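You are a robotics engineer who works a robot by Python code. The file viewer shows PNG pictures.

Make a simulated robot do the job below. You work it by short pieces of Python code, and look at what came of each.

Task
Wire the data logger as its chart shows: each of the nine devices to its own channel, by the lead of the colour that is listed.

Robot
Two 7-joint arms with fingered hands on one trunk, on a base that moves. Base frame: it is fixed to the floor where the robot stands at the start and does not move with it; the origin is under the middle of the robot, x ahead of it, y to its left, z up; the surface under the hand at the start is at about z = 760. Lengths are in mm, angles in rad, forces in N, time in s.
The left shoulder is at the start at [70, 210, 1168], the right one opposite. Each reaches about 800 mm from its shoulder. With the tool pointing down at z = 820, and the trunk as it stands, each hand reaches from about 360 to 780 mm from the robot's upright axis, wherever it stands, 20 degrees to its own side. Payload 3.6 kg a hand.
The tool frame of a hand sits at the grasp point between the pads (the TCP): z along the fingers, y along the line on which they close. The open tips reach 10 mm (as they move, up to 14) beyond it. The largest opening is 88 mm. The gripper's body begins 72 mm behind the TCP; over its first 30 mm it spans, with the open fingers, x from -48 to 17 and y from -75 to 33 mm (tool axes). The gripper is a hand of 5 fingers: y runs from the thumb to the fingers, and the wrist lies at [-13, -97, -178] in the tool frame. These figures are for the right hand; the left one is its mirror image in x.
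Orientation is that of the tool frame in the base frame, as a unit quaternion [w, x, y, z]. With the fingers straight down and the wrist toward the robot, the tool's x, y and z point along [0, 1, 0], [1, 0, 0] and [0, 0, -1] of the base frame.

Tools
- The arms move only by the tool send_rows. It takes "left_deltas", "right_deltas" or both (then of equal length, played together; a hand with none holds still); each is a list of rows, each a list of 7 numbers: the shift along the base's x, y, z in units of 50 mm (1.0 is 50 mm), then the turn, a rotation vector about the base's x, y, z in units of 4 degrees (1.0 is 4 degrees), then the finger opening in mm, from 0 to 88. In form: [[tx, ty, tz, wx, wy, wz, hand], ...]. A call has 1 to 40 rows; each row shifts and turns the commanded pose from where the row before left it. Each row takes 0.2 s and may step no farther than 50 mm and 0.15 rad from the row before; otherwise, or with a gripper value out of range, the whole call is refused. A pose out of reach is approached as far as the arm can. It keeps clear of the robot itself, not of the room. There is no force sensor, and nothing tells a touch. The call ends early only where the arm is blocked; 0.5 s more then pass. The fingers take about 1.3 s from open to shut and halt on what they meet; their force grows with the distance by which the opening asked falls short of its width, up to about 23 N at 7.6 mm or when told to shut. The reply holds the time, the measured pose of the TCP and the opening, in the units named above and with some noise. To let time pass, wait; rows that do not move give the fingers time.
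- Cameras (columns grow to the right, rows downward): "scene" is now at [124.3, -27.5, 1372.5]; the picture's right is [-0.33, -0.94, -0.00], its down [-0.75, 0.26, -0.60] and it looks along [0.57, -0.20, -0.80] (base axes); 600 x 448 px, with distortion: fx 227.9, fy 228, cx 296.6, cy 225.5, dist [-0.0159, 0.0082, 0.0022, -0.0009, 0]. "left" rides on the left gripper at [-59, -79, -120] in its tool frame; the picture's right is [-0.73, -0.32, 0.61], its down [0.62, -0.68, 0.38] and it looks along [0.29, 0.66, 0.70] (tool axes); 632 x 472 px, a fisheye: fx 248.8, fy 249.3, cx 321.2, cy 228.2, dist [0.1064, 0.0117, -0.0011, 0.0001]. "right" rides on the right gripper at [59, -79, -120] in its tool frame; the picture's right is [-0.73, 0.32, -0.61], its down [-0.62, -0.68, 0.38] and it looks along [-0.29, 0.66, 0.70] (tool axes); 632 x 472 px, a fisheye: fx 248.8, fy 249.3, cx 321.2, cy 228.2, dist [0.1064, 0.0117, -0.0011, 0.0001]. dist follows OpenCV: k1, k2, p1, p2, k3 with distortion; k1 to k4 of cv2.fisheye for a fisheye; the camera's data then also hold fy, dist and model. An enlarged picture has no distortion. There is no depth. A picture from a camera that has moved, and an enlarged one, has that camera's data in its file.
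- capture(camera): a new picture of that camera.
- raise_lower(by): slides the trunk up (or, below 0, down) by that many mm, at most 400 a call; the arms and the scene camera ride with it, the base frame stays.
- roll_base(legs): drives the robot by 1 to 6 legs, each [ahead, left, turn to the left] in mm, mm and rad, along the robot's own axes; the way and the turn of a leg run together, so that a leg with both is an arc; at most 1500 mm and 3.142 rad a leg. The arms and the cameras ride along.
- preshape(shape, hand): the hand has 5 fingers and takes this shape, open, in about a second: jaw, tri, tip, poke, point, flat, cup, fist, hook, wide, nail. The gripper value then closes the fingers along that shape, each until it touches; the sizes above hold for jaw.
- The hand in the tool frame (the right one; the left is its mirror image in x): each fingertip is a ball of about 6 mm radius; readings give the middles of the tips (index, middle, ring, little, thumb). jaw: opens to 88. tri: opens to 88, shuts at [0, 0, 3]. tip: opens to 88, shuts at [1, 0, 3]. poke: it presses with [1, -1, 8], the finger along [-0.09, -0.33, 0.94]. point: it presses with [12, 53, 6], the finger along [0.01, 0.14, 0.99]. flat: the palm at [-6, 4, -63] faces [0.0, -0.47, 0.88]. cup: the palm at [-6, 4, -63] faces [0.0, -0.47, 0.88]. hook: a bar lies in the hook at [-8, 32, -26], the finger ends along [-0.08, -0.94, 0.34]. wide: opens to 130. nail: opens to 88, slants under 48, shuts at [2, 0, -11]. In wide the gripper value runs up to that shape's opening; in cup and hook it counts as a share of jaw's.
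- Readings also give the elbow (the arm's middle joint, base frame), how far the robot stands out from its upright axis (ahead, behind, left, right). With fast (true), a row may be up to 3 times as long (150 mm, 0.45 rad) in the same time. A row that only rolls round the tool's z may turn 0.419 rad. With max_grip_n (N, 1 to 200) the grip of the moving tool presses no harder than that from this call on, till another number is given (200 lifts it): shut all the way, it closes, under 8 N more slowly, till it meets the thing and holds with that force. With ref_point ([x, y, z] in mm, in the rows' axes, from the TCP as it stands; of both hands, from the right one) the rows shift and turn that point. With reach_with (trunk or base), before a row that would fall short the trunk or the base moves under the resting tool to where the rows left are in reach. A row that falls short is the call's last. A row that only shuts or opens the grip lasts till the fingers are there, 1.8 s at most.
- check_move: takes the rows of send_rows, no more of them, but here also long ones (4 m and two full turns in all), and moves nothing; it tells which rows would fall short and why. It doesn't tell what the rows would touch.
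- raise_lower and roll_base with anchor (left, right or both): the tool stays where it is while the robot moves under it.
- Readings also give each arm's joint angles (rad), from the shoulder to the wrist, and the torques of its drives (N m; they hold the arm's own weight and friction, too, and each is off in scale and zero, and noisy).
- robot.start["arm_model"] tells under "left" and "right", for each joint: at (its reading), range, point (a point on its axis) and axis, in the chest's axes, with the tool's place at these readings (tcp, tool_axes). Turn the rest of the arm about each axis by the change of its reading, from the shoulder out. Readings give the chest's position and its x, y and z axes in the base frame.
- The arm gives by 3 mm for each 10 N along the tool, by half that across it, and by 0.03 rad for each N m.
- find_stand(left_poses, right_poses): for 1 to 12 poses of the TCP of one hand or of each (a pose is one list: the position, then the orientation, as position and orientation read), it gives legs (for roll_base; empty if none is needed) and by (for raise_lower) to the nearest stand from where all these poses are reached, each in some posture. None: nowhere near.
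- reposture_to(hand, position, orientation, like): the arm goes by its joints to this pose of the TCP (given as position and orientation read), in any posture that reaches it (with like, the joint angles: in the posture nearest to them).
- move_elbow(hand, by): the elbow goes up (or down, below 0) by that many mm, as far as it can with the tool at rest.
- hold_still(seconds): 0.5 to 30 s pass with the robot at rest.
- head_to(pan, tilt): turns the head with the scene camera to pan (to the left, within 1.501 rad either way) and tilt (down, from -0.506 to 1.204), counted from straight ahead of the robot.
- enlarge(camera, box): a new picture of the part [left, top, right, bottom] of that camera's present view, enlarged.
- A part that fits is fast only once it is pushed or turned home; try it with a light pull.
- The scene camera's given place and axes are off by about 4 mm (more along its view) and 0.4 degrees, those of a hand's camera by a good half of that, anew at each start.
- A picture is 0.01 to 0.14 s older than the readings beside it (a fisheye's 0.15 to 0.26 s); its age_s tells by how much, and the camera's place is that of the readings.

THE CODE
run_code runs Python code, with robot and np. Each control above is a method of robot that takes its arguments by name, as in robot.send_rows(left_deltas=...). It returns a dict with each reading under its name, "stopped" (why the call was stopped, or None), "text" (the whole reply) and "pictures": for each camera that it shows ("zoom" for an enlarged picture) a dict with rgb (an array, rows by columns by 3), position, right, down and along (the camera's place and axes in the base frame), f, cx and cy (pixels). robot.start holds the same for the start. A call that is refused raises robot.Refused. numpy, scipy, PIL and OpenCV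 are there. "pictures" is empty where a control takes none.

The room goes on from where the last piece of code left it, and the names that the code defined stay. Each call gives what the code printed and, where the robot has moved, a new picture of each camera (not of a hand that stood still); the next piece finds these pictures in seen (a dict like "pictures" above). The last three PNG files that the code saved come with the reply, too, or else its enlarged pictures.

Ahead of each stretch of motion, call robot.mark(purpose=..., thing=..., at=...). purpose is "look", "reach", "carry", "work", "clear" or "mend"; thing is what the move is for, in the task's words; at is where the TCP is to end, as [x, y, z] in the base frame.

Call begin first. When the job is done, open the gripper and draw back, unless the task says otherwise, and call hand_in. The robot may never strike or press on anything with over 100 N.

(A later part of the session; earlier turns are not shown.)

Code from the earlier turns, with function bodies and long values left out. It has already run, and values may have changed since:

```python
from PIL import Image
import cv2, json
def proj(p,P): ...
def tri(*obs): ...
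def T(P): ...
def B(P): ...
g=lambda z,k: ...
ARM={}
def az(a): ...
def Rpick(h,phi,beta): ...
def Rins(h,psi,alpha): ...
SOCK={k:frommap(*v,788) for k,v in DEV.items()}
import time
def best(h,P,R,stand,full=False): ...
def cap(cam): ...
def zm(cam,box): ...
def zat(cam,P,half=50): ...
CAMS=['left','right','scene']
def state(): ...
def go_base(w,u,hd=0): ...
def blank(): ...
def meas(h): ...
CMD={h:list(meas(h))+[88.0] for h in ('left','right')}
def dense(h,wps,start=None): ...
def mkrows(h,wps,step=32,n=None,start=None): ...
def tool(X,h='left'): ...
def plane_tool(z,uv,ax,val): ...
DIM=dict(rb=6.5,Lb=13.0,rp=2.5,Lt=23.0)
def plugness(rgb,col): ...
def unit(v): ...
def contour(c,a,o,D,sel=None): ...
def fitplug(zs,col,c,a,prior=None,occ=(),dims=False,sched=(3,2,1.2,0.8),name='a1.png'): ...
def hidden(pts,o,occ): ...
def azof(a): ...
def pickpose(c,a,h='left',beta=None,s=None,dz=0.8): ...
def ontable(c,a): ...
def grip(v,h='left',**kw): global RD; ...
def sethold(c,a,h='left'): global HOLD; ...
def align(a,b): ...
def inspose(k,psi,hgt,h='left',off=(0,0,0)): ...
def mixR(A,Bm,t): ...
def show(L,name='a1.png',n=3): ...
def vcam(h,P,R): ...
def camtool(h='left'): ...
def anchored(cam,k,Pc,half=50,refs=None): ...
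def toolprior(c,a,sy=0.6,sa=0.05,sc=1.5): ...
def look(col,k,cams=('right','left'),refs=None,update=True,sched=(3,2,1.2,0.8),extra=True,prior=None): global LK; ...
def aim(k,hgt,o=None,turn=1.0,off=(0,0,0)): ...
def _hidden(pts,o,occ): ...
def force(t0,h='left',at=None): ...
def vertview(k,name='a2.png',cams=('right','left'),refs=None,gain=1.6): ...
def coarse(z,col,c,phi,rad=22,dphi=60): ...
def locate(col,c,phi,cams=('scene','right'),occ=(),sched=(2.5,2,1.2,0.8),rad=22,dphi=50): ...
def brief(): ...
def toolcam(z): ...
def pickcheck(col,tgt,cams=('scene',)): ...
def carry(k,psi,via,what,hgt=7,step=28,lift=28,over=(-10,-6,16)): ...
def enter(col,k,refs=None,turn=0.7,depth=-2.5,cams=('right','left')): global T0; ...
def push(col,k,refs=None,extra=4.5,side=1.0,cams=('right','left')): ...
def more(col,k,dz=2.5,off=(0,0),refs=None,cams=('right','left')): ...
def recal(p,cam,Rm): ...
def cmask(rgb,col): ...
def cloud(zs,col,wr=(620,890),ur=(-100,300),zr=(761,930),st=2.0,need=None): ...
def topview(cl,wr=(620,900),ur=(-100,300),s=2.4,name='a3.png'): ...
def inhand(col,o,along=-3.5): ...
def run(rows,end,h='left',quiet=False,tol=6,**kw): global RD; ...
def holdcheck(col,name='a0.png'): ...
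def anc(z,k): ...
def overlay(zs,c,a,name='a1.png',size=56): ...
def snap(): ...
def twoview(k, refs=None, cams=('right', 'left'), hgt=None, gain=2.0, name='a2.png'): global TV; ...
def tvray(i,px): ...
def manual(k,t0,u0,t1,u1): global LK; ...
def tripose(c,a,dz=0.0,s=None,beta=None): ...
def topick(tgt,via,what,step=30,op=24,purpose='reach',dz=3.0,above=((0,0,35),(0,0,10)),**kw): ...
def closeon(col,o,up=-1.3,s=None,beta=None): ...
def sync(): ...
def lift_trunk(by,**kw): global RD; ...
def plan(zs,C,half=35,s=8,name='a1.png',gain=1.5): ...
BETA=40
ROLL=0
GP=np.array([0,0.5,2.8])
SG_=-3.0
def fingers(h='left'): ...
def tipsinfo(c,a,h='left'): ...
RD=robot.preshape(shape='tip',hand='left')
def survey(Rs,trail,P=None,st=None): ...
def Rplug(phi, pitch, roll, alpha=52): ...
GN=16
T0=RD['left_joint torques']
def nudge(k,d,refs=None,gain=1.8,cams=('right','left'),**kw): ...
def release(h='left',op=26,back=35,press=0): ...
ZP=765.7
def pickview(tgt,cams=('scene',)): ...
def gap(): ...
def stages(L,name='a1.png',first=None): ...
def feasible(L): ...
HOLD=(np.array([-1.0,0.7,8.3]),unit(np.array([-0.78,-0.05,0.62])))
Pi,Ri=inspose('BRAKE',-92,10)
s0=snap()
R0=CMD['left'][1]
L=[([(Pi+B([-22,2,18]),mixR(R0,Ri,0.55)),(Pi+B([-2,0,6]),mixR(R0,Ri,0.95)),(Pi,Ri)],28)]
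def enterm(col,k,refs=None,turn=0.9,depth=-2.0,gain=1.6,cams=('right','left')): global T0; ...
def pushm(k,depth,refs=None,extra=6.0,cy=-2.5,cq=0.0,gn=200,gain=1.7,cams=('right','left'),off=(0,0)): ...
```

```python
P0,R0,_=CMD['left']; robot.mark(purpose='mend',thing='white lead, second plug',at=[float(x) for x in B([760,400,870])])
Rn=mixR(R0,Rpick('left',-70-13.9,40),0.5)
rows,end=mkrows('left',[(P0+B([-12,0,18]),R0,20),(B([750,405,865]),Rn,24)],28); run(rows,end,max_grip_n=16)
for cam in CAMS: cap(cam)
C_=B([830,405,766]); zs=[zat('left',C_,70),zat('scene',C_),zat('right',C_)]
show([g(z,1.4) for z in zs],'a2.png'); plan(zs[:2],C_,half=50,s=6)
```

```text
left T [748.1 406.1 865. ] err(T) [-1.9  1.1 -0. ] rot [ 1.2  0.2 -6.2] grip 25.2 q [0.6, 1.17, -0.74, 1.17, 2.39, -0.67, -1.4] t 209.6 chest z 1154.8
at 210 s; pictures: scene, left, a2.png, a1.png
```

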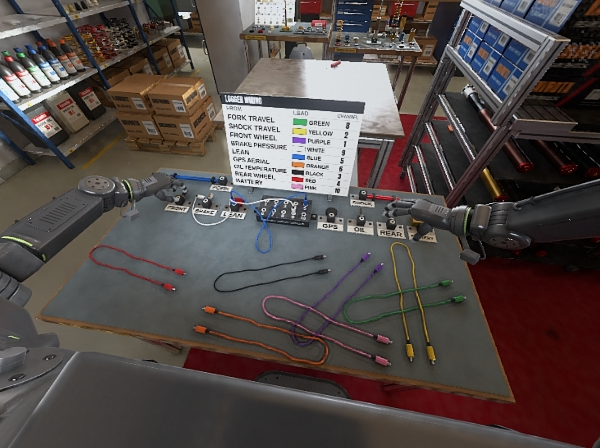

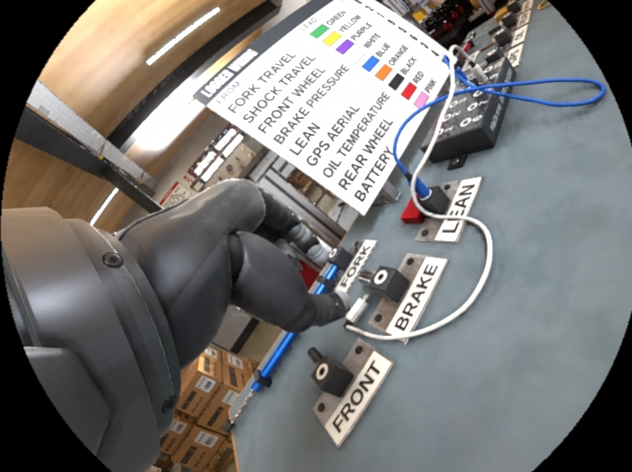

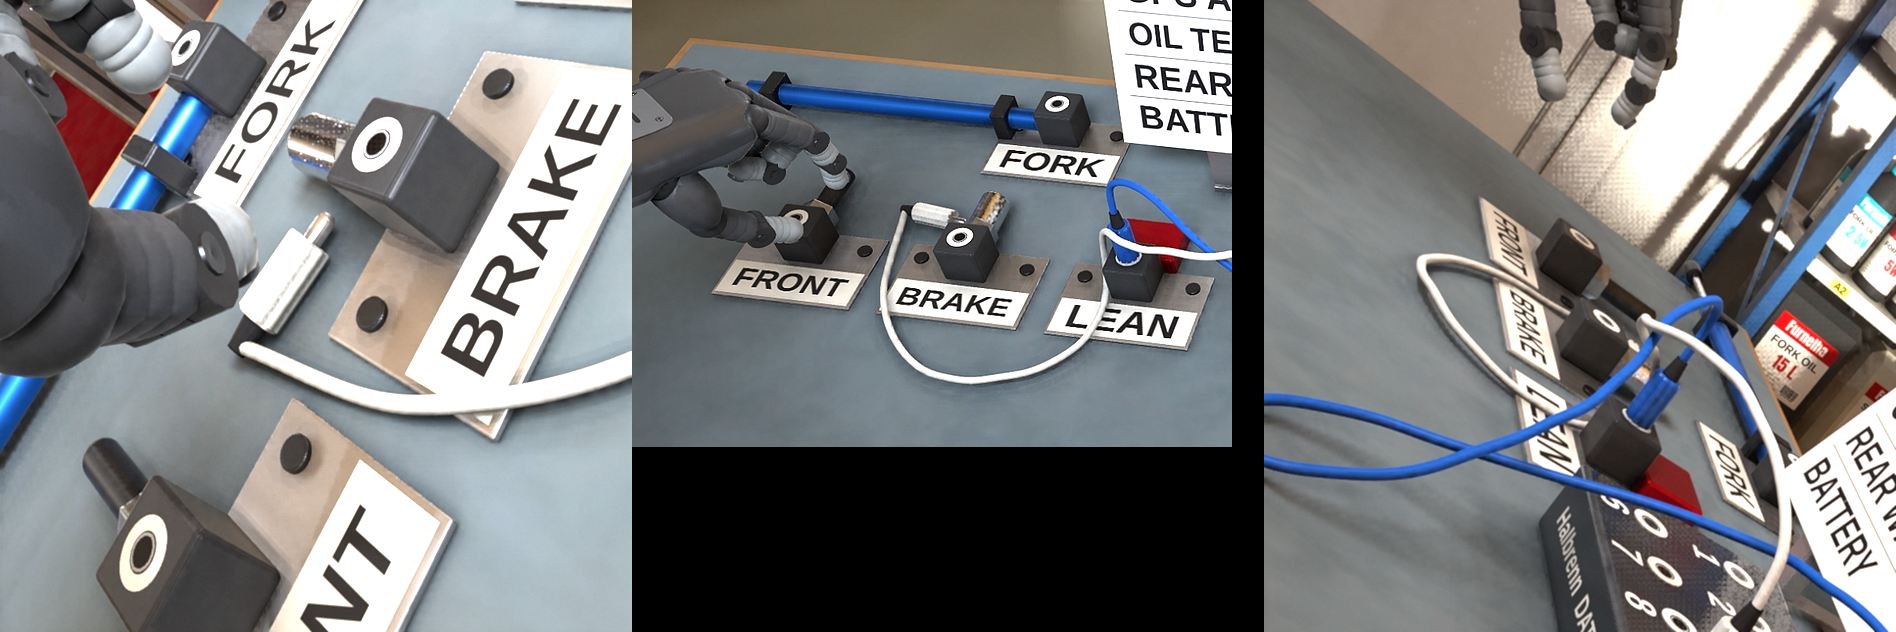

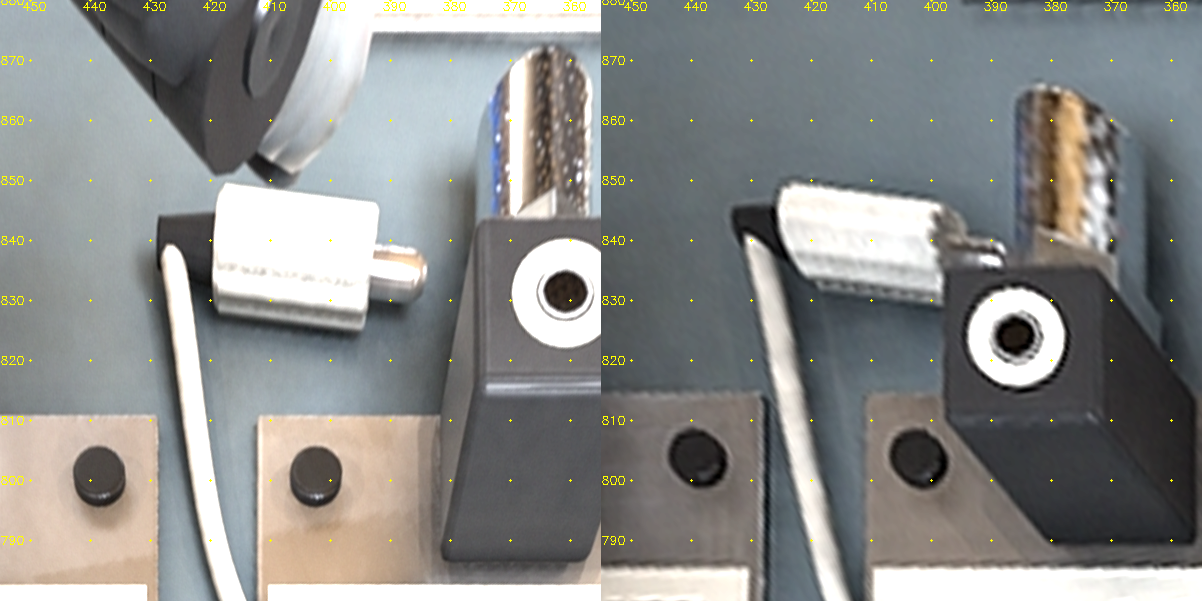

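```python
zl=anc(zs[0],'BRAKE'); zsn=anc(zs[1],'BRAKE')
def planpt(z,w,u,zz=766): return z,proj(z,B([w,u,zz]))
t1,e1=tri((zl,planpt(zs[0],834.3,387)[1]),(zsn,planpt(zs[1],837.2,391)[1])); t2,e2=tri((zl,planpt(zs[0],839.3,428.5)[1]),(zsn,planpt(zs[1],842.5,432)[1])); print(T(t1),e1,T(t2),e2)
a=unit(t1-t2); o=fitplug([zl,zsn],'white',t1-20.5*a,a,sched=(1.5,1.0,0.8),name='a0.png',prior=lambda c,aa:(aa-a)/0.03); print(T(o['c']),T(o['a'])*100)
overlay([zl,zsn],o['c'],o['a'])
```

```text
BRAKE [1.1 2.8 0.4] 0.88 1.0
BRAKE [-0.1 -0.2 -0.2] 0.91 1.0
[835.9 389.9 766.6] [0.4, 0.4] [842.1 431.5 765.7] [0.4, 0.4]
[839.8 408.8 765.1] [-15.3 -98.8   1.6]
at 210 s; pictures: a0.png, a1.png
```

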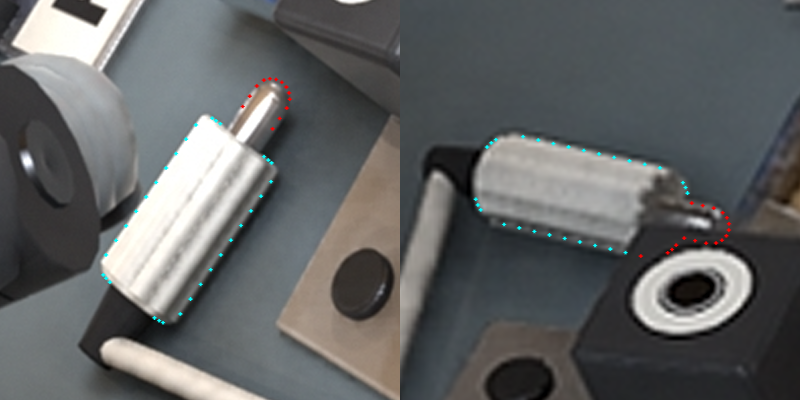

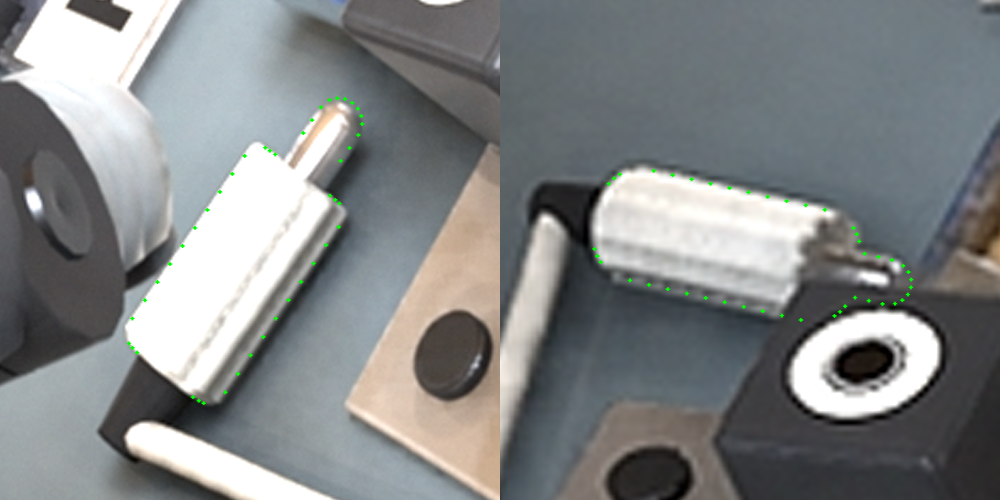

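```python
tgt=dict(c=B([839.8,408.8,ZP]),a=az(-98.8-13.9)); Pp,Rp=tripose(tgt['c'],tgt['a'],dz=0,beta=34)
Pr,Rr=meas('right')
for st in [(180,200,0,1110),(180,260,0,1110),(180,260,0,1155),(190,320,0,1155),(180,230,10,1120)]:
    print(st,round(best('left',Pp,Rp,st)[0],2),round(best('left',SOCK['BRAKE']+[0,0,20],Rins('left',-40-13.9,56),st)[0],2),[round(float(best('right',B([680,u,915]),Rr,st)[0]),2) for u in (-238,-150,-80)])
print(RD['right_joint angles'],RD['stands out'])
```

```text
(180, 200, 0, 1110) 0.6 0.29 [0.26, 0.53, 0.72]
(180, 260, 0, 1110) 0.69 0.24 [0.02, 0.35, 0.57]
(180, 260, 0, 1155) 0.52 0.31 [0.01, 0.39, 0.6]
(190, 320, 0, 1155) 0.65 0.26 [-9.0, 0.17, 0.43]
(180, 230, 10, 1120) 0.16 0.36 [0.15, 0.47, 0.7]
[-0.925, 2.555, 0.049, 1.843, 1.311, 0.728, 0.419] [610.0, 267.0, 607.0, 447.0]
at 210 s; pictures: none, as the robot has not moved
```

```python
print(HOLD,GP,BETA,ROLL,SG_,GN,DIM)
print({k:T(v).round(1).tolist() for k,v in SOCK.items()})
print(tgt)
```

```text
(array([-0.2, -1. ,  8.7]), array([-0.8, -0. ,  0.6])) [0.  0.5 2.8] 40 0 -3.0 16 {'rb': 6.3, 'Lb': 13.0, 'rp': 2.5, 'Lt': 23.0}
{'FORK': [930.2, 355.6, 787.0], 'FRONT': [805.0, 476.0, 787.1], 'BRAKE': [805.0, 370.8, 787.1], 'LEAN': [804.9, 265.5, 787.1], 'GPS': [804.8, -75.1, 787.1], 'OIL': [804.8, -175.4, 787.1], 'REAR': [804.8, -275.7, 787.0], 'BATTERY': [804.8, -376.1, 787.1], 'SHOCK': [930.1, -185.5, 787.1], 1: [831.8, 153.3, 793.5], 2: [831.8, 119.2, 793.5], 3: [831.8, 85.2, 793.5], 4: [831.8, 51.2, 793.5], 5: [831.8, 17.1, 793.5], 6: [787.7, 153.3, 793.5], 7: [787.7, 119.3, 793.5], 8: [787.7, 85.2, 793.5], 9: [787.7, 51.2, 793.5], 10: [787.7, 17.2, 793.5]}
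{'c': array([913.4, 195.1, 765.7]), 'a': array([-0.4, -0.9,  0. ])}
at 210 s; pictures: none, as the robot has not moved
```

```python
z=cap('scene'); Image.fromarray(cv2.resize(g(z,1.2),None,fx=2,fy=2,interpolation=cv2.INTER_CUBIC)).save('a1.png')
z=zat('scene',B([760,330,780]),130); Image.fromarray(g(z,1.3)).save('a2.png')
print(RD['text'])
```

```text
time: 209.6
left_position: [823.7, 214.5, 865.0]
left_orientation: [0.198, 0.911, 0.345, 0.113]
left_gripper_width: 25.2
left_shape: tip
left_fingertips: [[-0.5, 18.4, 3.0], [7.4, -2.1, -39.2], [21.2, -6.2, -46.0], [30.4, -7.2, -52.8], [0.5, -18.3, 1.8]]
left_joint angles: [0.602, 1.169, -0.742, 1.173, 2.388, -0.674, -1.398]
left_joint torques: [9.85, 9.58, 4.78, 1.14, 0.47, 0.15, 0.05]
left_elbow: [428.3, 347.7, 1050.1]
right_position: [600.1, -392.2, 914.1]
right_orientation: [0.081, 0.365, 0.906, 0.199]
right_gripper_width: 87.9
right_shape: jaw
right_fingertips: [[4.6, 49.2, 1.7], [-8.4, 50.0, 2.8], [-22.5, 50.5, -0.5], [-35.7, 47.6, -15.8], [-0.2, -50.0, 0.9]]
right_joint angles: [-0.925, 2.555, 0.049, 1.843, 1.311, 0.728, 0.419]
right_joint torques: [11.4, 3.11, 2.58, -2.1, 0.21, 0.63, -0.02]
right_elbow: [339.3, -523.7, 1282.6]
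left joints allow a turn about the tool's z of: [0.698, -0.349]
trunk travel left (down, up): [-687.0, 253.0]
robot x, y, heading: [147.7, -79.9, -0.241]
stands out: [610.0, 267.0, 607.0, 447.0]
chest position: [153.5, -83.5, 1154.8]
chest axes: [[0.9705, -0.241, -0.0026], [0.241, 0.9705, -0.0007], [0.0027, 0.0001, 1.0]]
head pan, tilt: [0.152, 0.902]
at 210 s; pictures: a1.png, a2.png
```

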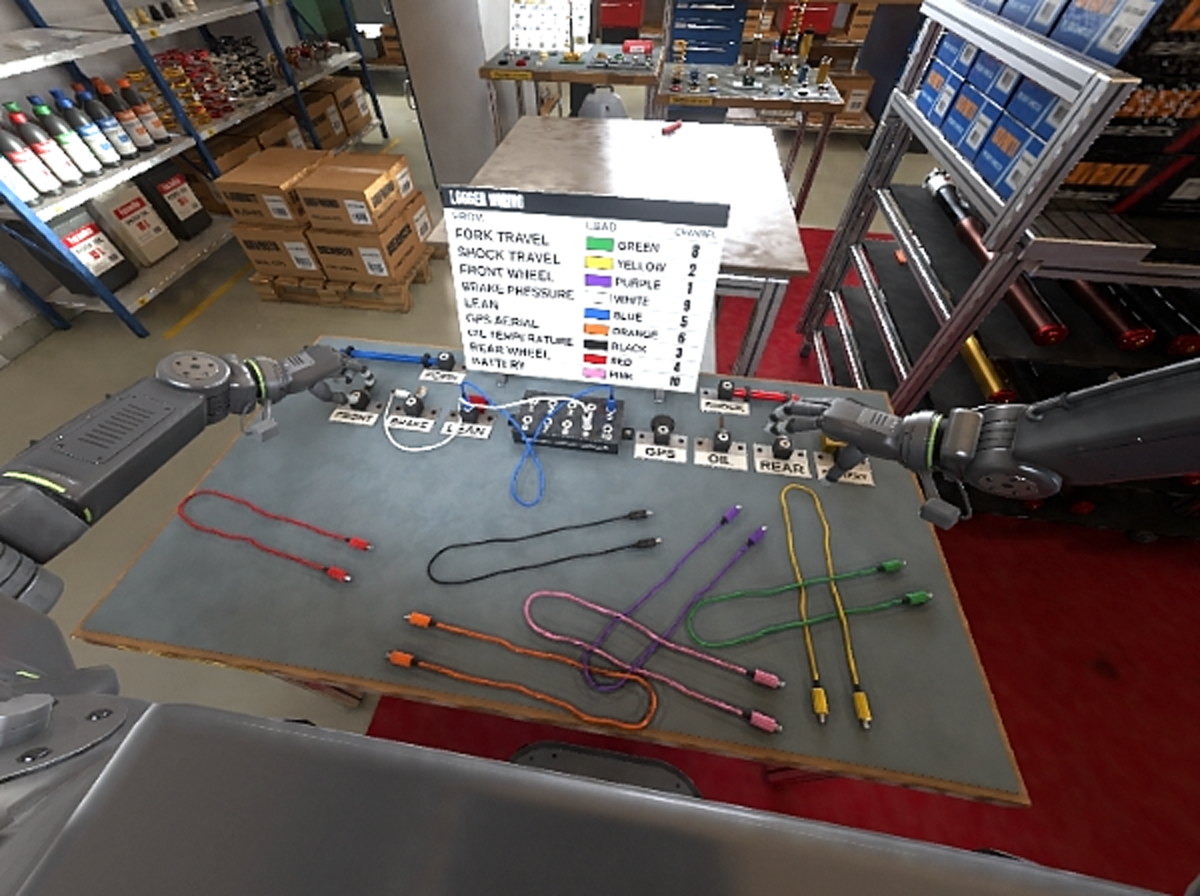

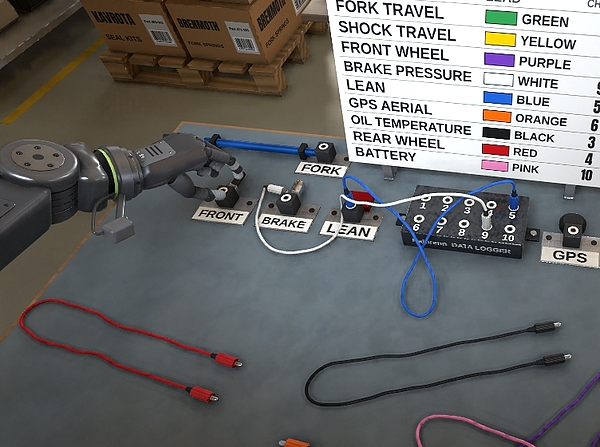

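```python
import time
Pr,Rr=meas('right'); print('right cam',T(Pr+Rr@np.array([59,-79,-120])),'wrist',T(Pr+Rr@np.array([-13,-97,-178])),[T(Pr+Rr@np.array(f)).round().tolist() for f in RD['right_fingertips']])
print(np.round([T(Rr[:,i]*100) for i in range(3)]))
zr=cap('right'); zl=cap('left'); show([g(zr,1.3),g(zl,1.3)],'a1.png')
Pp,Rp=tripose(tgt['c'],tgt['a'],beta=34)
HOLD=(np.array([-1,0.7,7.5]),unit(np.array([-0.82,-0.05,0.57])))
for u0 in (120,160,200,240,280):
  for cz in (1110,1155):
    s=(180,u0,0,cz); o=[best('left',Pp,Rp,s)[0]]
    for psi in (-30,-50,-70,-90): o.append(best('left',*inspose('BRAKE',psi,5),s)[0])
    Pq,Rq=tripose(B([539,346,ZP]),az(-101-13.9)); o.append(best('left',Pq,Rq,s)[0])
    for psi in (-50,-70,-90): o.append(best('left',*inspose(4,psi,5),s)[0])
    print(u0,cz,np.round(o,2).tolist())
```

```text
right cam [ 564.5 -312.7  989.8] wrist [ 606.5 -383.9 1035. ] [[695.0, -195.0, 933.0], [707.0, -200.0, 933.0], [719.0, -208.0, 936.0], [726.0, -223.0, 948.0], [654.0, -276.0, 892.0]]
[[-87.  50.  -0.]
 [ 45.  79.  42.]
 [ 21.  36. -91.]]
120 1110 [0.33, 0.25, 0.61, 0.79, 0.98, 0.39, 0.33, 0.57, 0.69]
120 1155 [-9.0, 0.34, 0.69, 0.89, 1.09, 0.51, 0.34, 0.54, 0.65]
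160 1110 [0.49, 0.2, 0.51, 0.76, 0.93, 0.33, 0.23, 0.44, 0.57]
160 1155 [0.25, 0.27, 0.61, 0.86, 1.03, 0.45, 0.18, 0.4, 0.53]
200 1110 [0.6, 0.18, 0.43, 0.75, 0.89, 0.28, 0.05, 0.3, 0.44]
200 1155 [0.41, 0.24, 0.53, 0.85, 0.99, 0.4, -0.05, 0.26, 0.4]
240 1110 [0.67, 0.15, 0.37, 0.76, 0.87, 0.25, -9.0, 0.14, 0.3]
240 1155 [0.49, 0.2, 0.47, 0.86, 0.98, 0.38, -9.0, 0.07, 0.24]
280 1110 [0.71, 0.15, 0.33, 0.72, 0.87, 0.24, -9.0, -0.1, 0.13]
280 1155 [0.54, 0.19, 0.42, 0.79, 0.97, 0.37, -9.0, -9.0, 0.02]
at 210 s; pictures: a1.png
```

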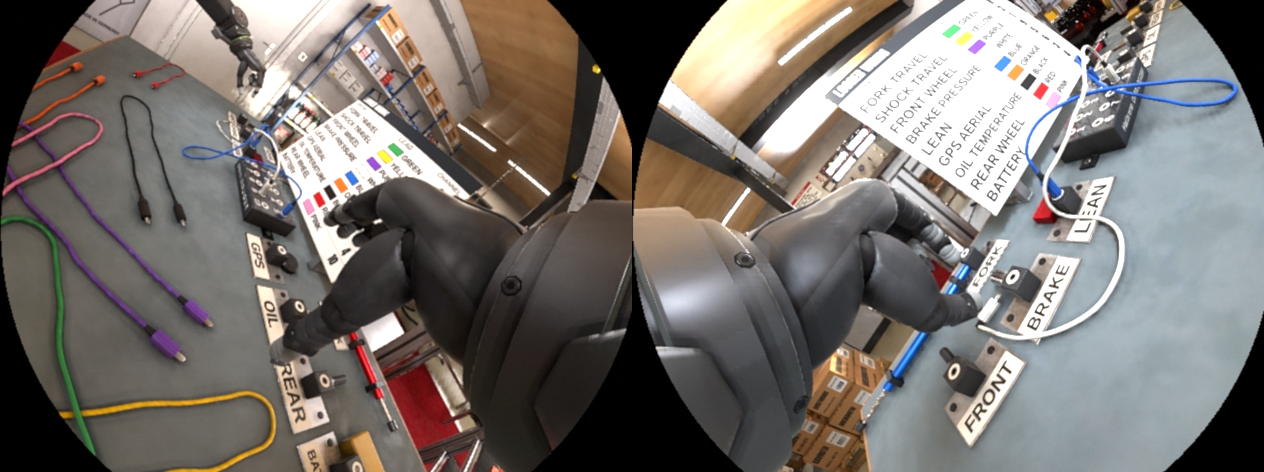

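```python
def roll(w,u,hd=0,**kw):
    global RD
    d,dd,t=go_base(w,u,hd); RD=robot.roll_base(legs=[[float(dd[0]),float(dd[1]),float(t)]],**kw); sync(); 
    x,y,h=RD['robot x, y, heading']; print('stopped',RD['stopped'],'base',T([x,y,0]),'hd %.1f'%(np.degrees(h)+13.9),'chest z',RD['chest position'][2]); brief()
robot.mark(purpose='reach',thing='white lead, second plug',at=[float(x) for x in Pp])
roll(182,180,anchor='left')
cap('scene');cap('left');cap('right')
zs=[zat('scene',tgt['c']),zat('left',tgt['c'],50),zat('right',tgt['c'],50)]
overlay(zs,tgt['c'],tgt['a'],size=90)
```

```text
stopped None base [178.1  96.6   0. ] hd -0.4 chest z 1155.4
left T [747.1 405.4 865.6] err(T) [0. 0. 0.] rot [0. 0. 0.] grip 25.2 q [0.8, 1.25, -1.17, 1.68, 1.89, -0.21, -0.72] t 213.2 chest z 1155.4
at 213 s; pictures: scene, right, a1.png
```

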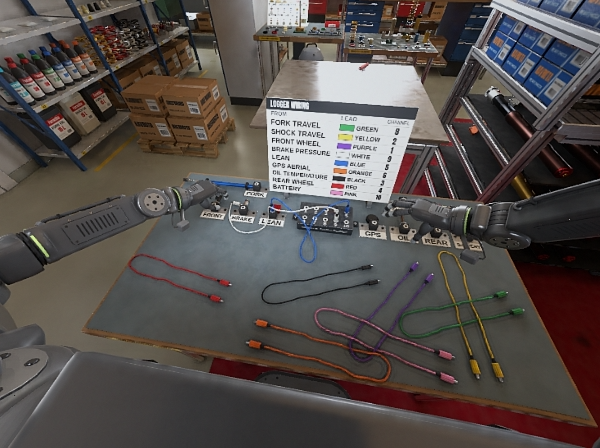

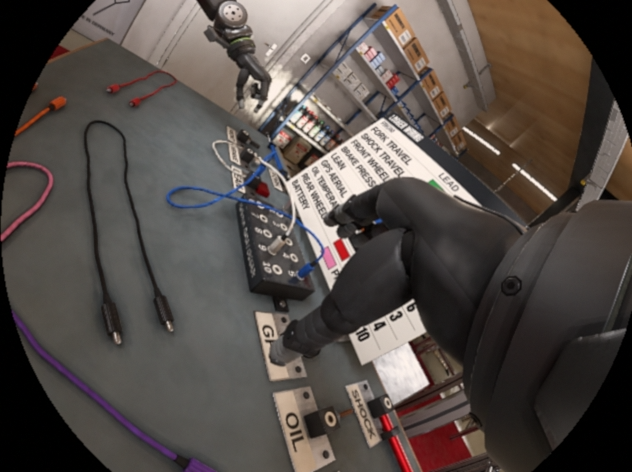

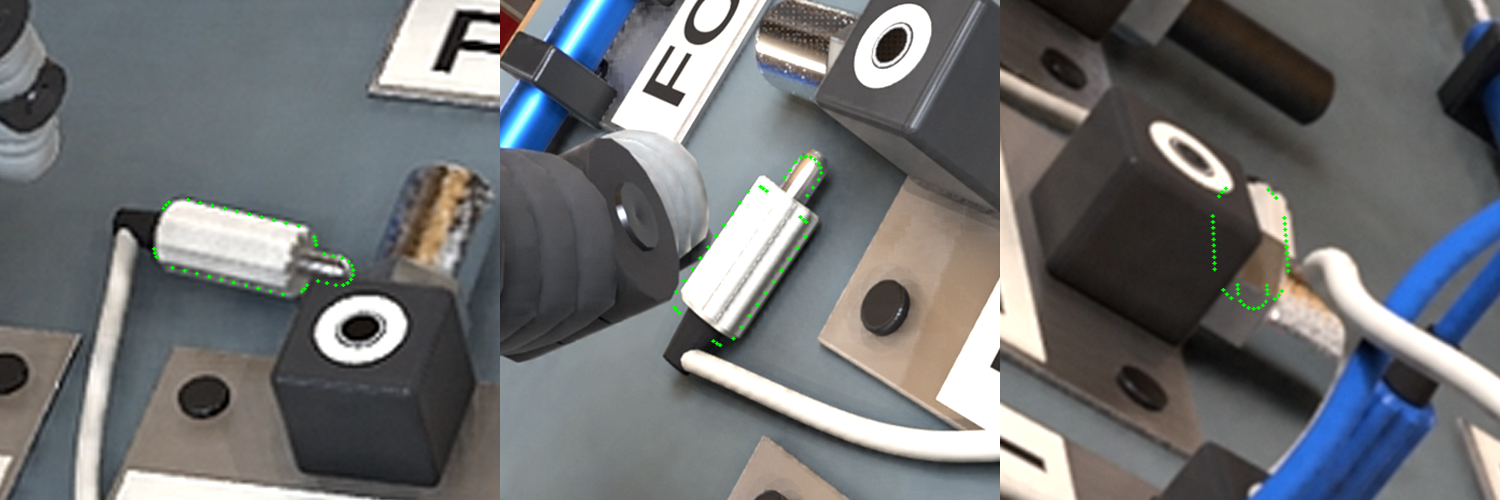

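```python
print(RD['text'][:600])
for s in [(178,97,0,1155),(178,97,0,1110),(178,97,0,1080),(185,180,0,1155)]:
    o=[best('left',Pp,Rp,s)[0]]
    for psi in (-30,-50,-70,-90): o.append(best('left',*inspose('BRAKE',psi,5),s)[0])
    print(s,np.round(o,2).tolist(),best('left',Pp,Rp,s)[1])
print(ARM['left']['lo'],ARM['left']['hi'])
```

```text
time: 213.2
left_position: [822.6, 214.1, 865.6]
left_orientation: [0.198, 0.911, 0.345, 0.113]
left_gripper_width: 25.2
left_shape: tip
left_fingertips: [[-0.5, 18.4, 3.0], [7.4, -2.1, -39.2], [21.2, -6.2, -46.0], [30.4, -7.2, -52.8], [0.5, -18.3, 1.8]]
left_joint angles: [0.805, 1.246, -1.166, 1.677, 1.89, -0.206, -0.717]
left_joint torques: [9.56, 6.52, 5.62, 0.54, 0.29, 0.38, -0.02]
left_elbow: [477.7, 489.3, 1076.8]
right_position: [646.1, -259.5, 914.8]
right_orientation: [0.081, 0.365, 0.906, 0.2]
right_gripper_width: 87.9
right_shape: jaw
right_fingertips: [[4.6, 49.2, 1.7], [-8.4, 50.
(178, 97, 0, 1155) [-9.0, 0.39, 0.74, 0.93, 1.07] None
(178, 97, 0, 1110) [0.12, 0.28, 0.67, 0.83, 1.03] [ 1.2  0.2  1.6  0.4 -0.5 -1.3 -0.9]
(178, 97, 0, 1080) [0.31, 0.27, 0.65, 0.77, 0.98] [ 1.   0.6 -0.6  0.6  1.6 -1.1 -0.4]
(185, 180, 0, 1155) [0.4, 0.25, 0.56, 0.84, 0.99] [ 0.8  0.4 -0.3  0.7  1.3 -1.  -0.3]
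[-1.2 -0.4 -2.6  0.  -2.9 -1.4 -3. ] [3.  2.6 2.6 2.5 2.9 1.4 3. ]
at 213 s; pictures: none, as the robot has not moved
```

```python
print(RD['text'][600:]); print({k:v for k,v in RD.items() if k not in ('text','pictures') and 'left' not in k and 'right' not in k})
```

```text
0, 2.8], [-22.5, 50.5, -0.5], [-35.7, 47.6, -15.8], [-0.2, -50.0, 0.9]]
right_joint angles: [-0.925, 2.555, 0.049, 1.841, 1.311, 0.728, 0.419]
right_joint torques: [11.0, 3.66, 2.66, -2.14, 0.18, 0.68, 0.0]
right_elbow: [388.3, -389.5, 1284.6]
trunk travel left (down, up): [-687.0, 253.0]
robot x, y, heading: [196.1, 51.0, -0.249]
stands out: [596.0, 267.0, 559.0, 448.0]
chest position: [199.0, 49.9, 1155.4]
chest axes: [[0.9705, -0.2411, -0.0026], [0.2411, 0.9705, -0.0001], [0.0025, -0.0006, 1.0]]
head pan, tilt: [0.152, 0.902]
cut short: leg 1
{'stopped': None, 'time': 213.2, 'robot x, y, heading': [196.1, 51.0, -0.249], 'stands out': [596.0, 267.0, 559.0, 448.0], 'chest position': [199.0, 49.9, 1155.4], 'chest axes': [[0.9705, -0.2411, -0.0026], [0.2411, 0.9705, -0.0001], [0.0025, -0.0006, 1.0]], 'head pan, tilt': [0.152, 0.902], 'cut short': 'leg 1'}
at 213 s; pictures: none, as the robot has not moved
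```

```python
roll(185,182)
zs=[]
for cam in ('scene','left'):
    cap(cam); z,b=anchored(cam,'BRAKE',tgt['c'],50); print(b); zs.append(z)
plan(zs,tgt['c'],half=35,s=8,gain=1.0)
Pp,Rp=tripose(tgt['c'],tgt['a'],dz=3,beta=34)
P0,R0,_=CMD['left']
via=[(B([815,450,850]),mixR(R0,Rp,0.75),24)]
print(feasible([(via+[(Pp+[0,0,35],Rp,24),(Pp,Rp,24)],30)]))
```

```text
stopped None base [186.5 183.    0. ] hd 0.4 chest z 1156.2
left T [751.7 492.4 865.8] err(T) [0. 0. 0.] rot [0. 0. 0.] grip 25.2 q [0.8, 1.25, -1.16, 1.68, 1.89, -0.21, -0.72] t 215.0 chest z 1156.2 
('BRAKE', array([0. , 0.3, 0.1]), np.float64(7.6930504335661))
('BRAKE', array([ 2.1,  2.5, -0.9]), np.float64(7.725709636356657))
True
at 215 s; pictures: scene, right, left, a1.png
```

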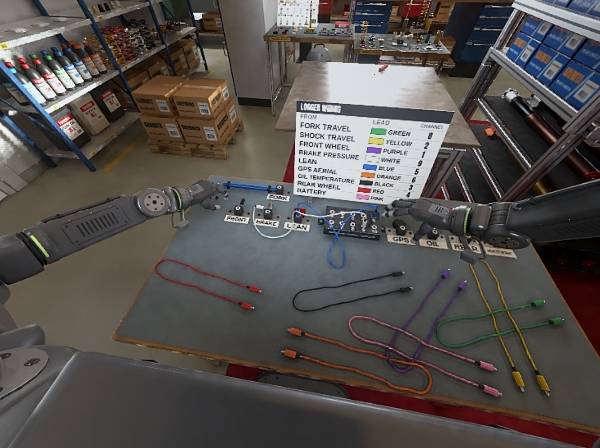

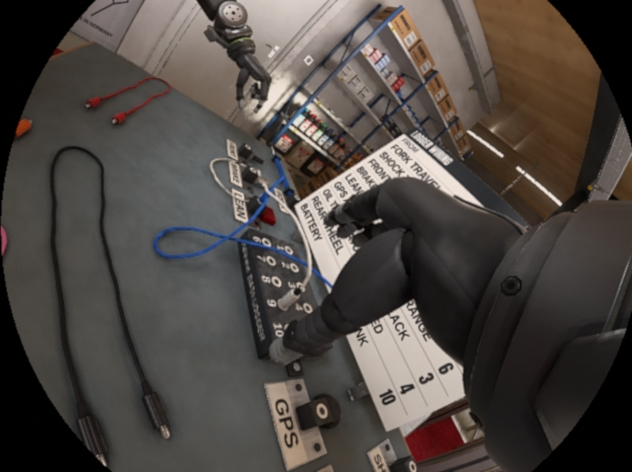

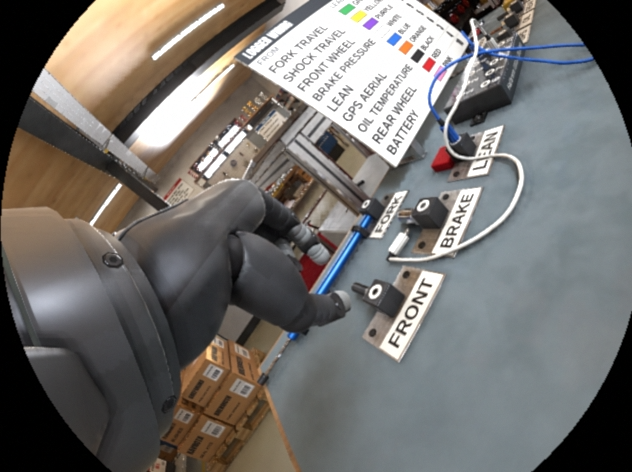

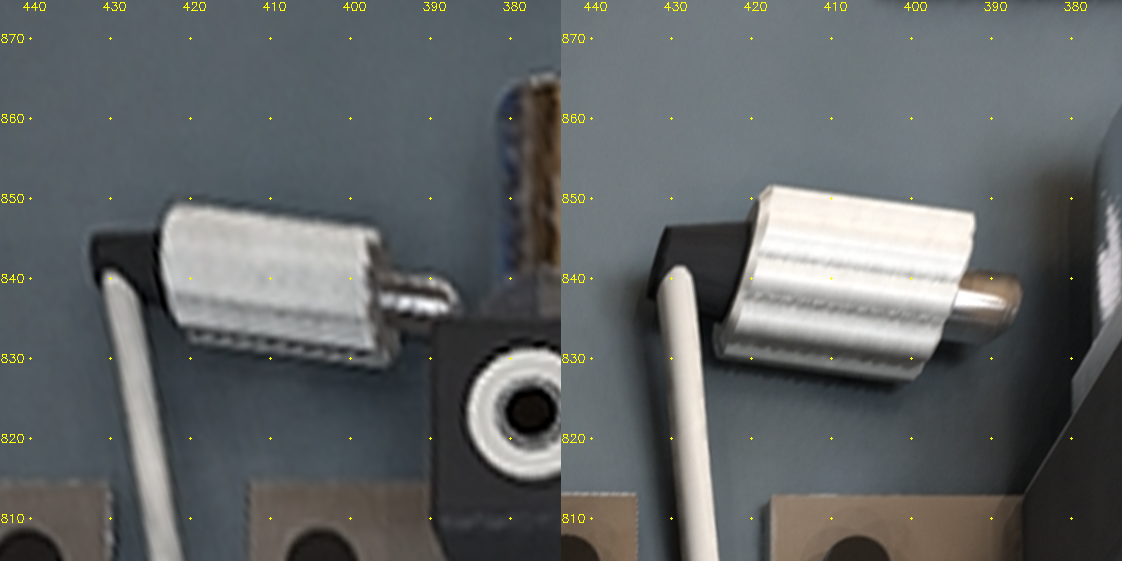

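```python
tgt=dict(c=B([839.7,409.0,ZP]),a=az(-98.5-13.9))
topick(tgt,via,'white lead, second plug',beta=34)
pickview(tgt,cams=('scene',))
```

```text
left T [839.3 414.7 772. ] err(T) [-0.4  2.4  1. ] rot [ 0.3 -1.3 -7.5] grip 25.2 q [0.97, 0.6, -1.16, 0.76, 2.01, -0.7, -0.32] t 218.2 chest z 1155.2 
index along -3.3 across 17.1 up 4.1; thumb along -5.1 across -19.6 up 4.5
at 218 s; pictures: scene, left, a1.png
```

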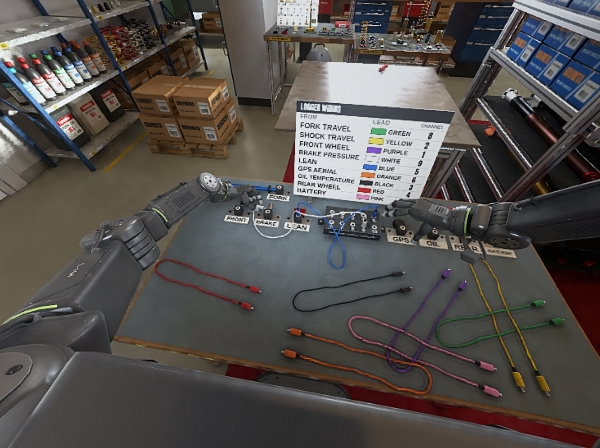

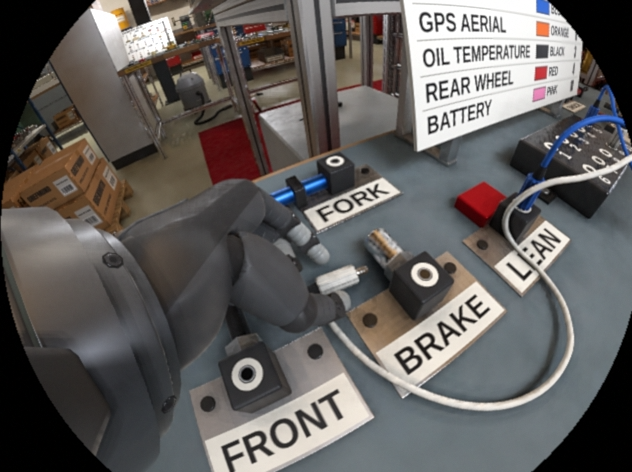

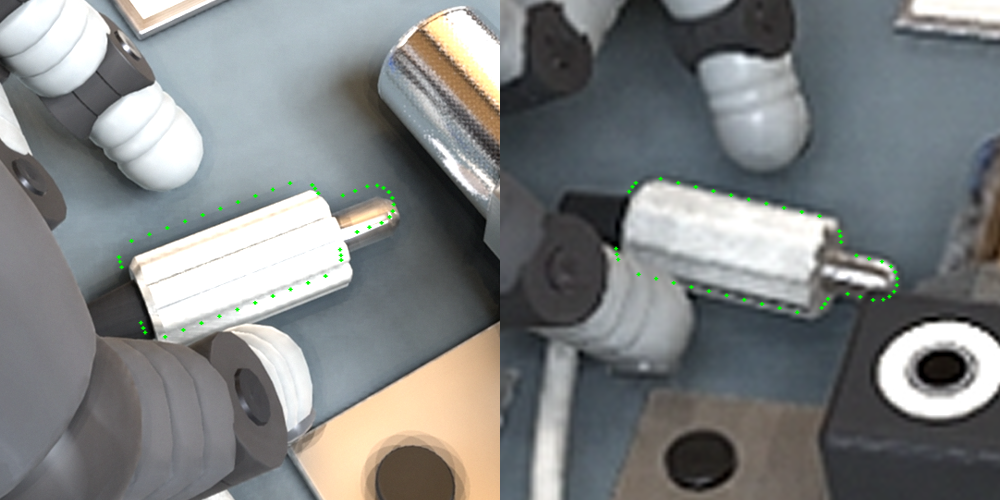

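```python
tgt=dict(c=B([839.3,408.8,ZP]),a=az(-98.5-13.9))
closeon('white',tgt,up=-2.6,beta=34)
print(gap()); 
cap('left'); z1=zm('left',[285,225,390,330]); cap('scene'); z2=zat('scene',tgt['c']); show([z1['rgb'],g(z2,1.3)],'a1.png')
```

```text
left T [839.5 413.  767.9] err(T) [-0.4  1.9  2.5] rot [-3.   0.9 -4.9] grip 16.6 q [0.97, 0.58, -1.16, 0.74, 2.01, -0.7, -0.33] t 220.1 chest z 1155.0 
F [ 0.5 -0.4 -5.2] [[-0.6, 8.6, 0.6], [7.2, -2.3, -49.1], [-1.6, -10.2, 1.0]]
18.799999999999997
at 220 s; pictures: scene, left, a1.png
```

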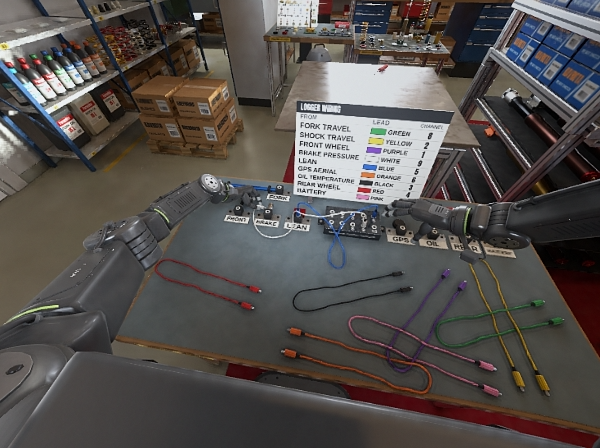

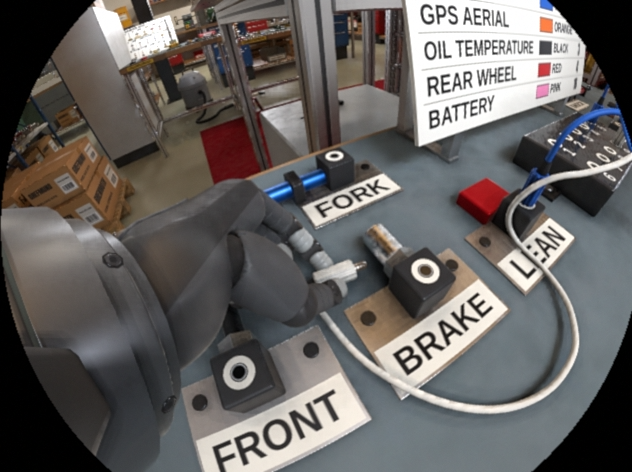

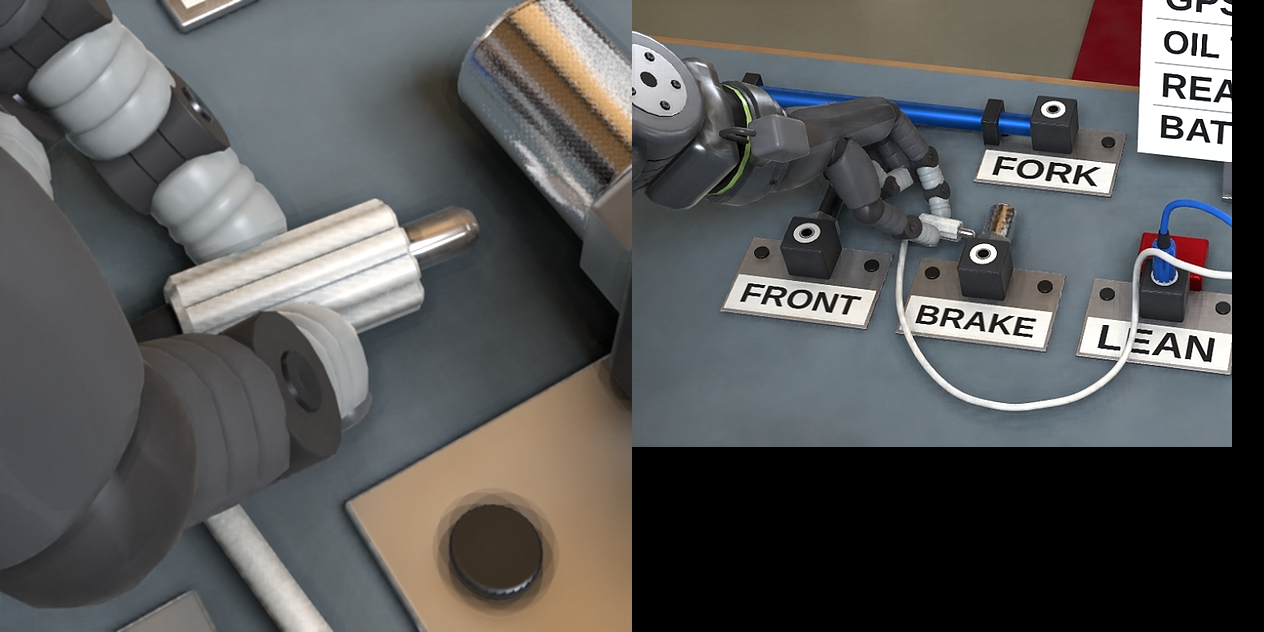

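```python
HOLD=(np.array([-1,-0.3,7.0]),unit(np.array([-0.81,-0.02,0.585])))
Pi,Ri=inspose('BRAKE',-52,9); P0,R0,_=CMD['left']; print(T(Pi))
WL=[(P0+B([-1,1,30]),R0),(B([828,405,822]),mixR(R0,Ri,0.3)),(B([812,385,830]),mixR(R0,Ri,0.75)),(Pi+B([0,2,8]),Ri)]
L=[(WL,20),([(Pi,Ri)],6)]
if feasible(L):
    robot.mark(purpose='carry',thing='white plug to BRAKE',at=[float(x) for x in Pi])
    r1,e=mkrows('left',WL,20); r2,e=mkrows('left',[(Pi,Ri)],6,start=e); print(len(r1+r2)); run(r1+r2,e); print(gap(),RD['left_fingertips'][0],RD['left_fingertips'][4])
    time.sleep(0.3); twoview('BRAKE',refs=['LEAN','FRONT'],gain=1.3)
```

```text
[801.1 367.5 824. ]
31
left T [800.8 370.8 824.1] err(T) [-0.3  3.3  0.1] rot [-1.7  2.7 -3.8] grip 13.5 q [1.12, 0.76, -1.66, 1.72, -0.06, -0.87, 0.48] t 227.2 chest z 1155.0 
20.700000000000003 [-1.2, 10.8, 2.9] [-0.7, -9.9, 2.0]
right ('BRAKE', array([-1.4,  0.3, -0.9])) left ('BRAKE', array([-0.3,  1.5, -0.3]))
at 227 s; pictures: scene, left, a2.png
```

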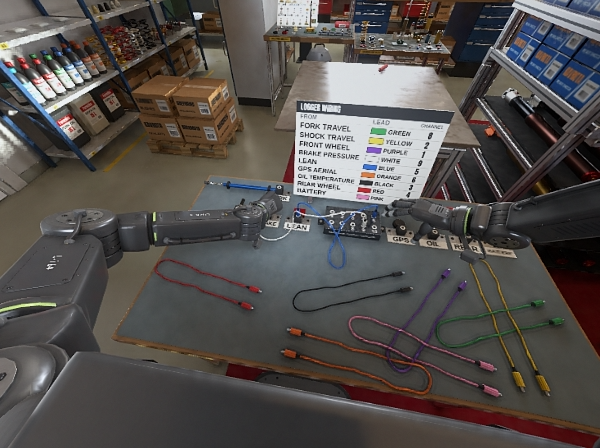

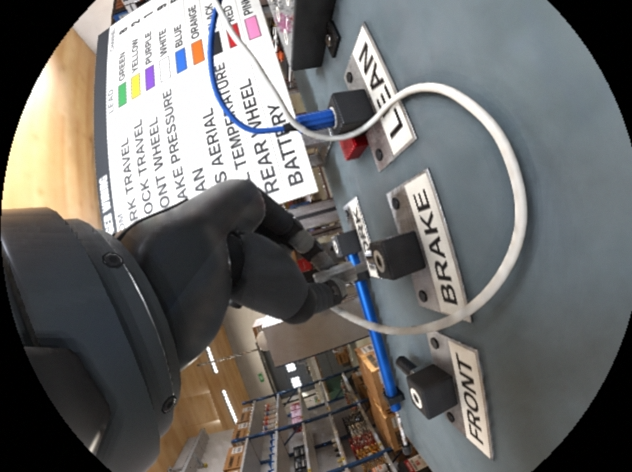

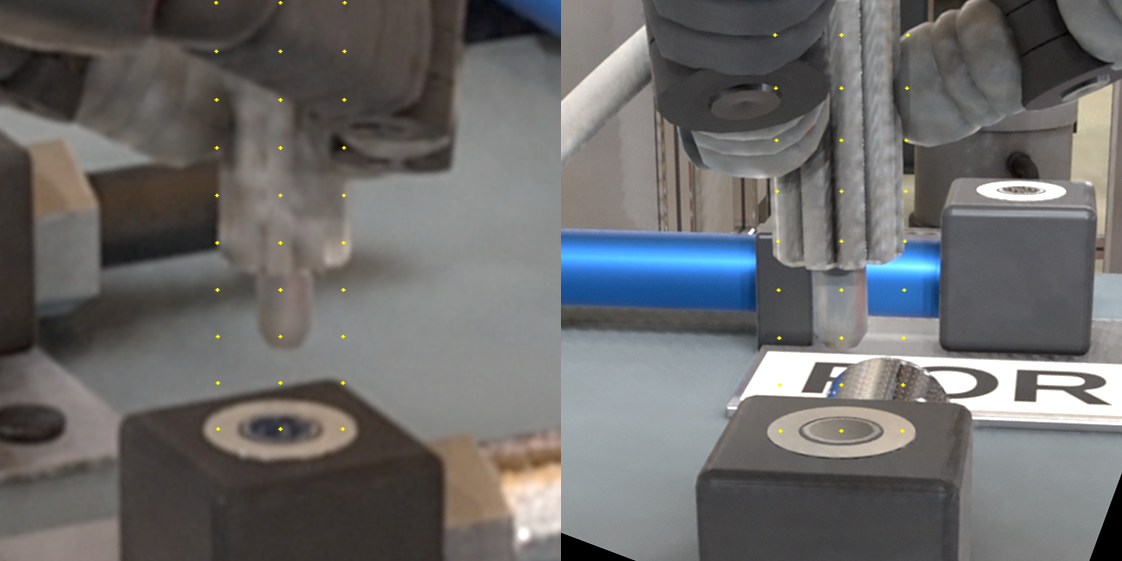

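```python
manual('BRAKE',(285.5,323),(285,170),(279,323),(276.5,190))
enterm('white','BRAKE',refs=['LEAN','FRONT'],depth=-2.5,gain=1.3)
```

```text
hold c [-1.8  2.6  6.6] a [-81.8  -0.9  57.5] alpha 54.9
tip-sock [0.7 0.1 8.8] tilt% [-0.5 -1.9] [0.0, 0.0]
left T [801.2 369.7 812.6] err(T) [ 1.   2.8 -0.1] rot [ 4.8 -0.5 -5. ] grip 13.3 q [1.09, 0.74, -1.66, 1.69, -0.1, -0.87, 0.49] t 228.4 chest z 1155.0 
F [ 0.7  0.3 -3.1] [-1.2, 10.8, 2.9] [0.7, -10.2, 0.5]
right ('BRAKE', array([-1.5,  0.4, -0.8])) left ('BRAKE', array([-0.5,  0.7, -1.4]))
at 228 s; pictures: scene, left, a2.png
```

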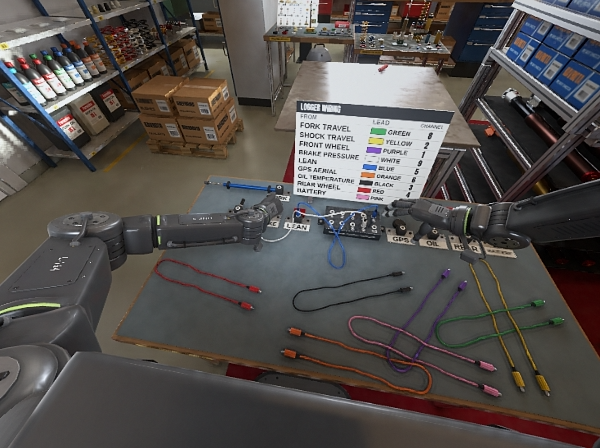

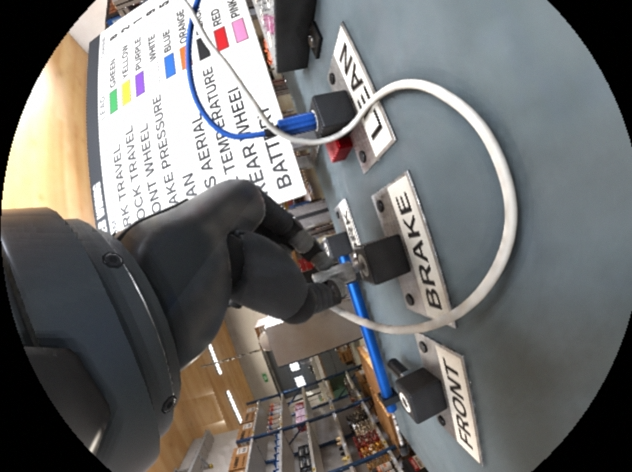

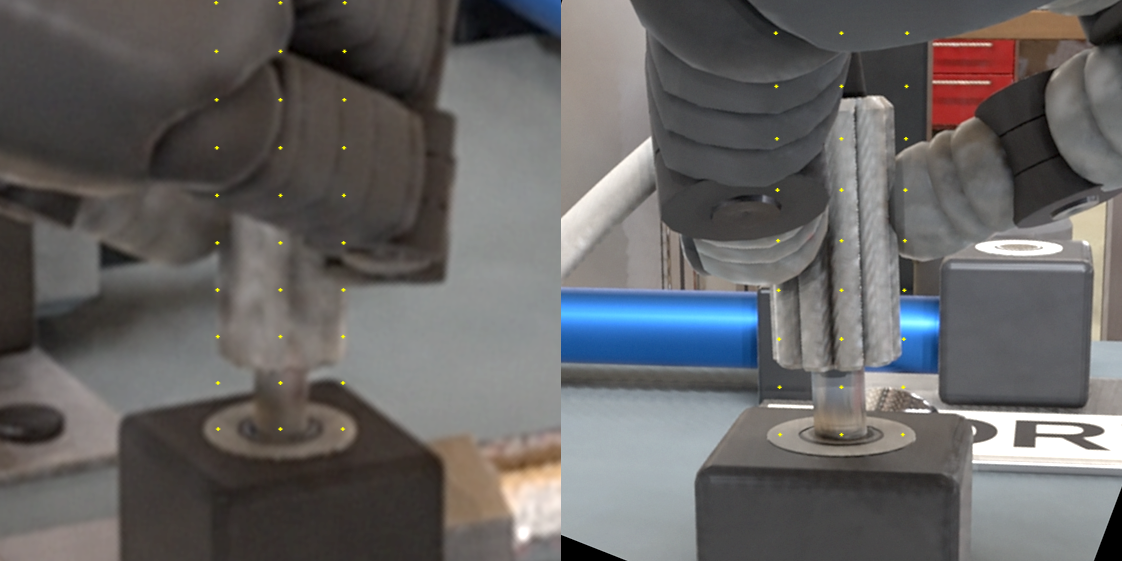

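```python
pushm('BRAKE',2.0,refs=['LEAN','FRONT'],extra=6.0,cy=-1.8,gn=16,gain=1.3)
```

```text
left T [798.8 367.  804.9] err(T) [-0.3 -1.2  5.8] rot [-0.  -7.9 -6.1] grip 10.7 q [1.06, 0.73, -1.66, 1.67, -0.14, -0.86, 0.52] t 230.1 chest z 1154.6 
F [  0.2   4.1 -13.6] [-1.2, 10.8, 2.9] [4.0, -6.8, 1.4]
right None left ('FRONT', array([-0.3,  0.2, -0.6]))
at 230 s; pictures: scene, left, a2.png
```

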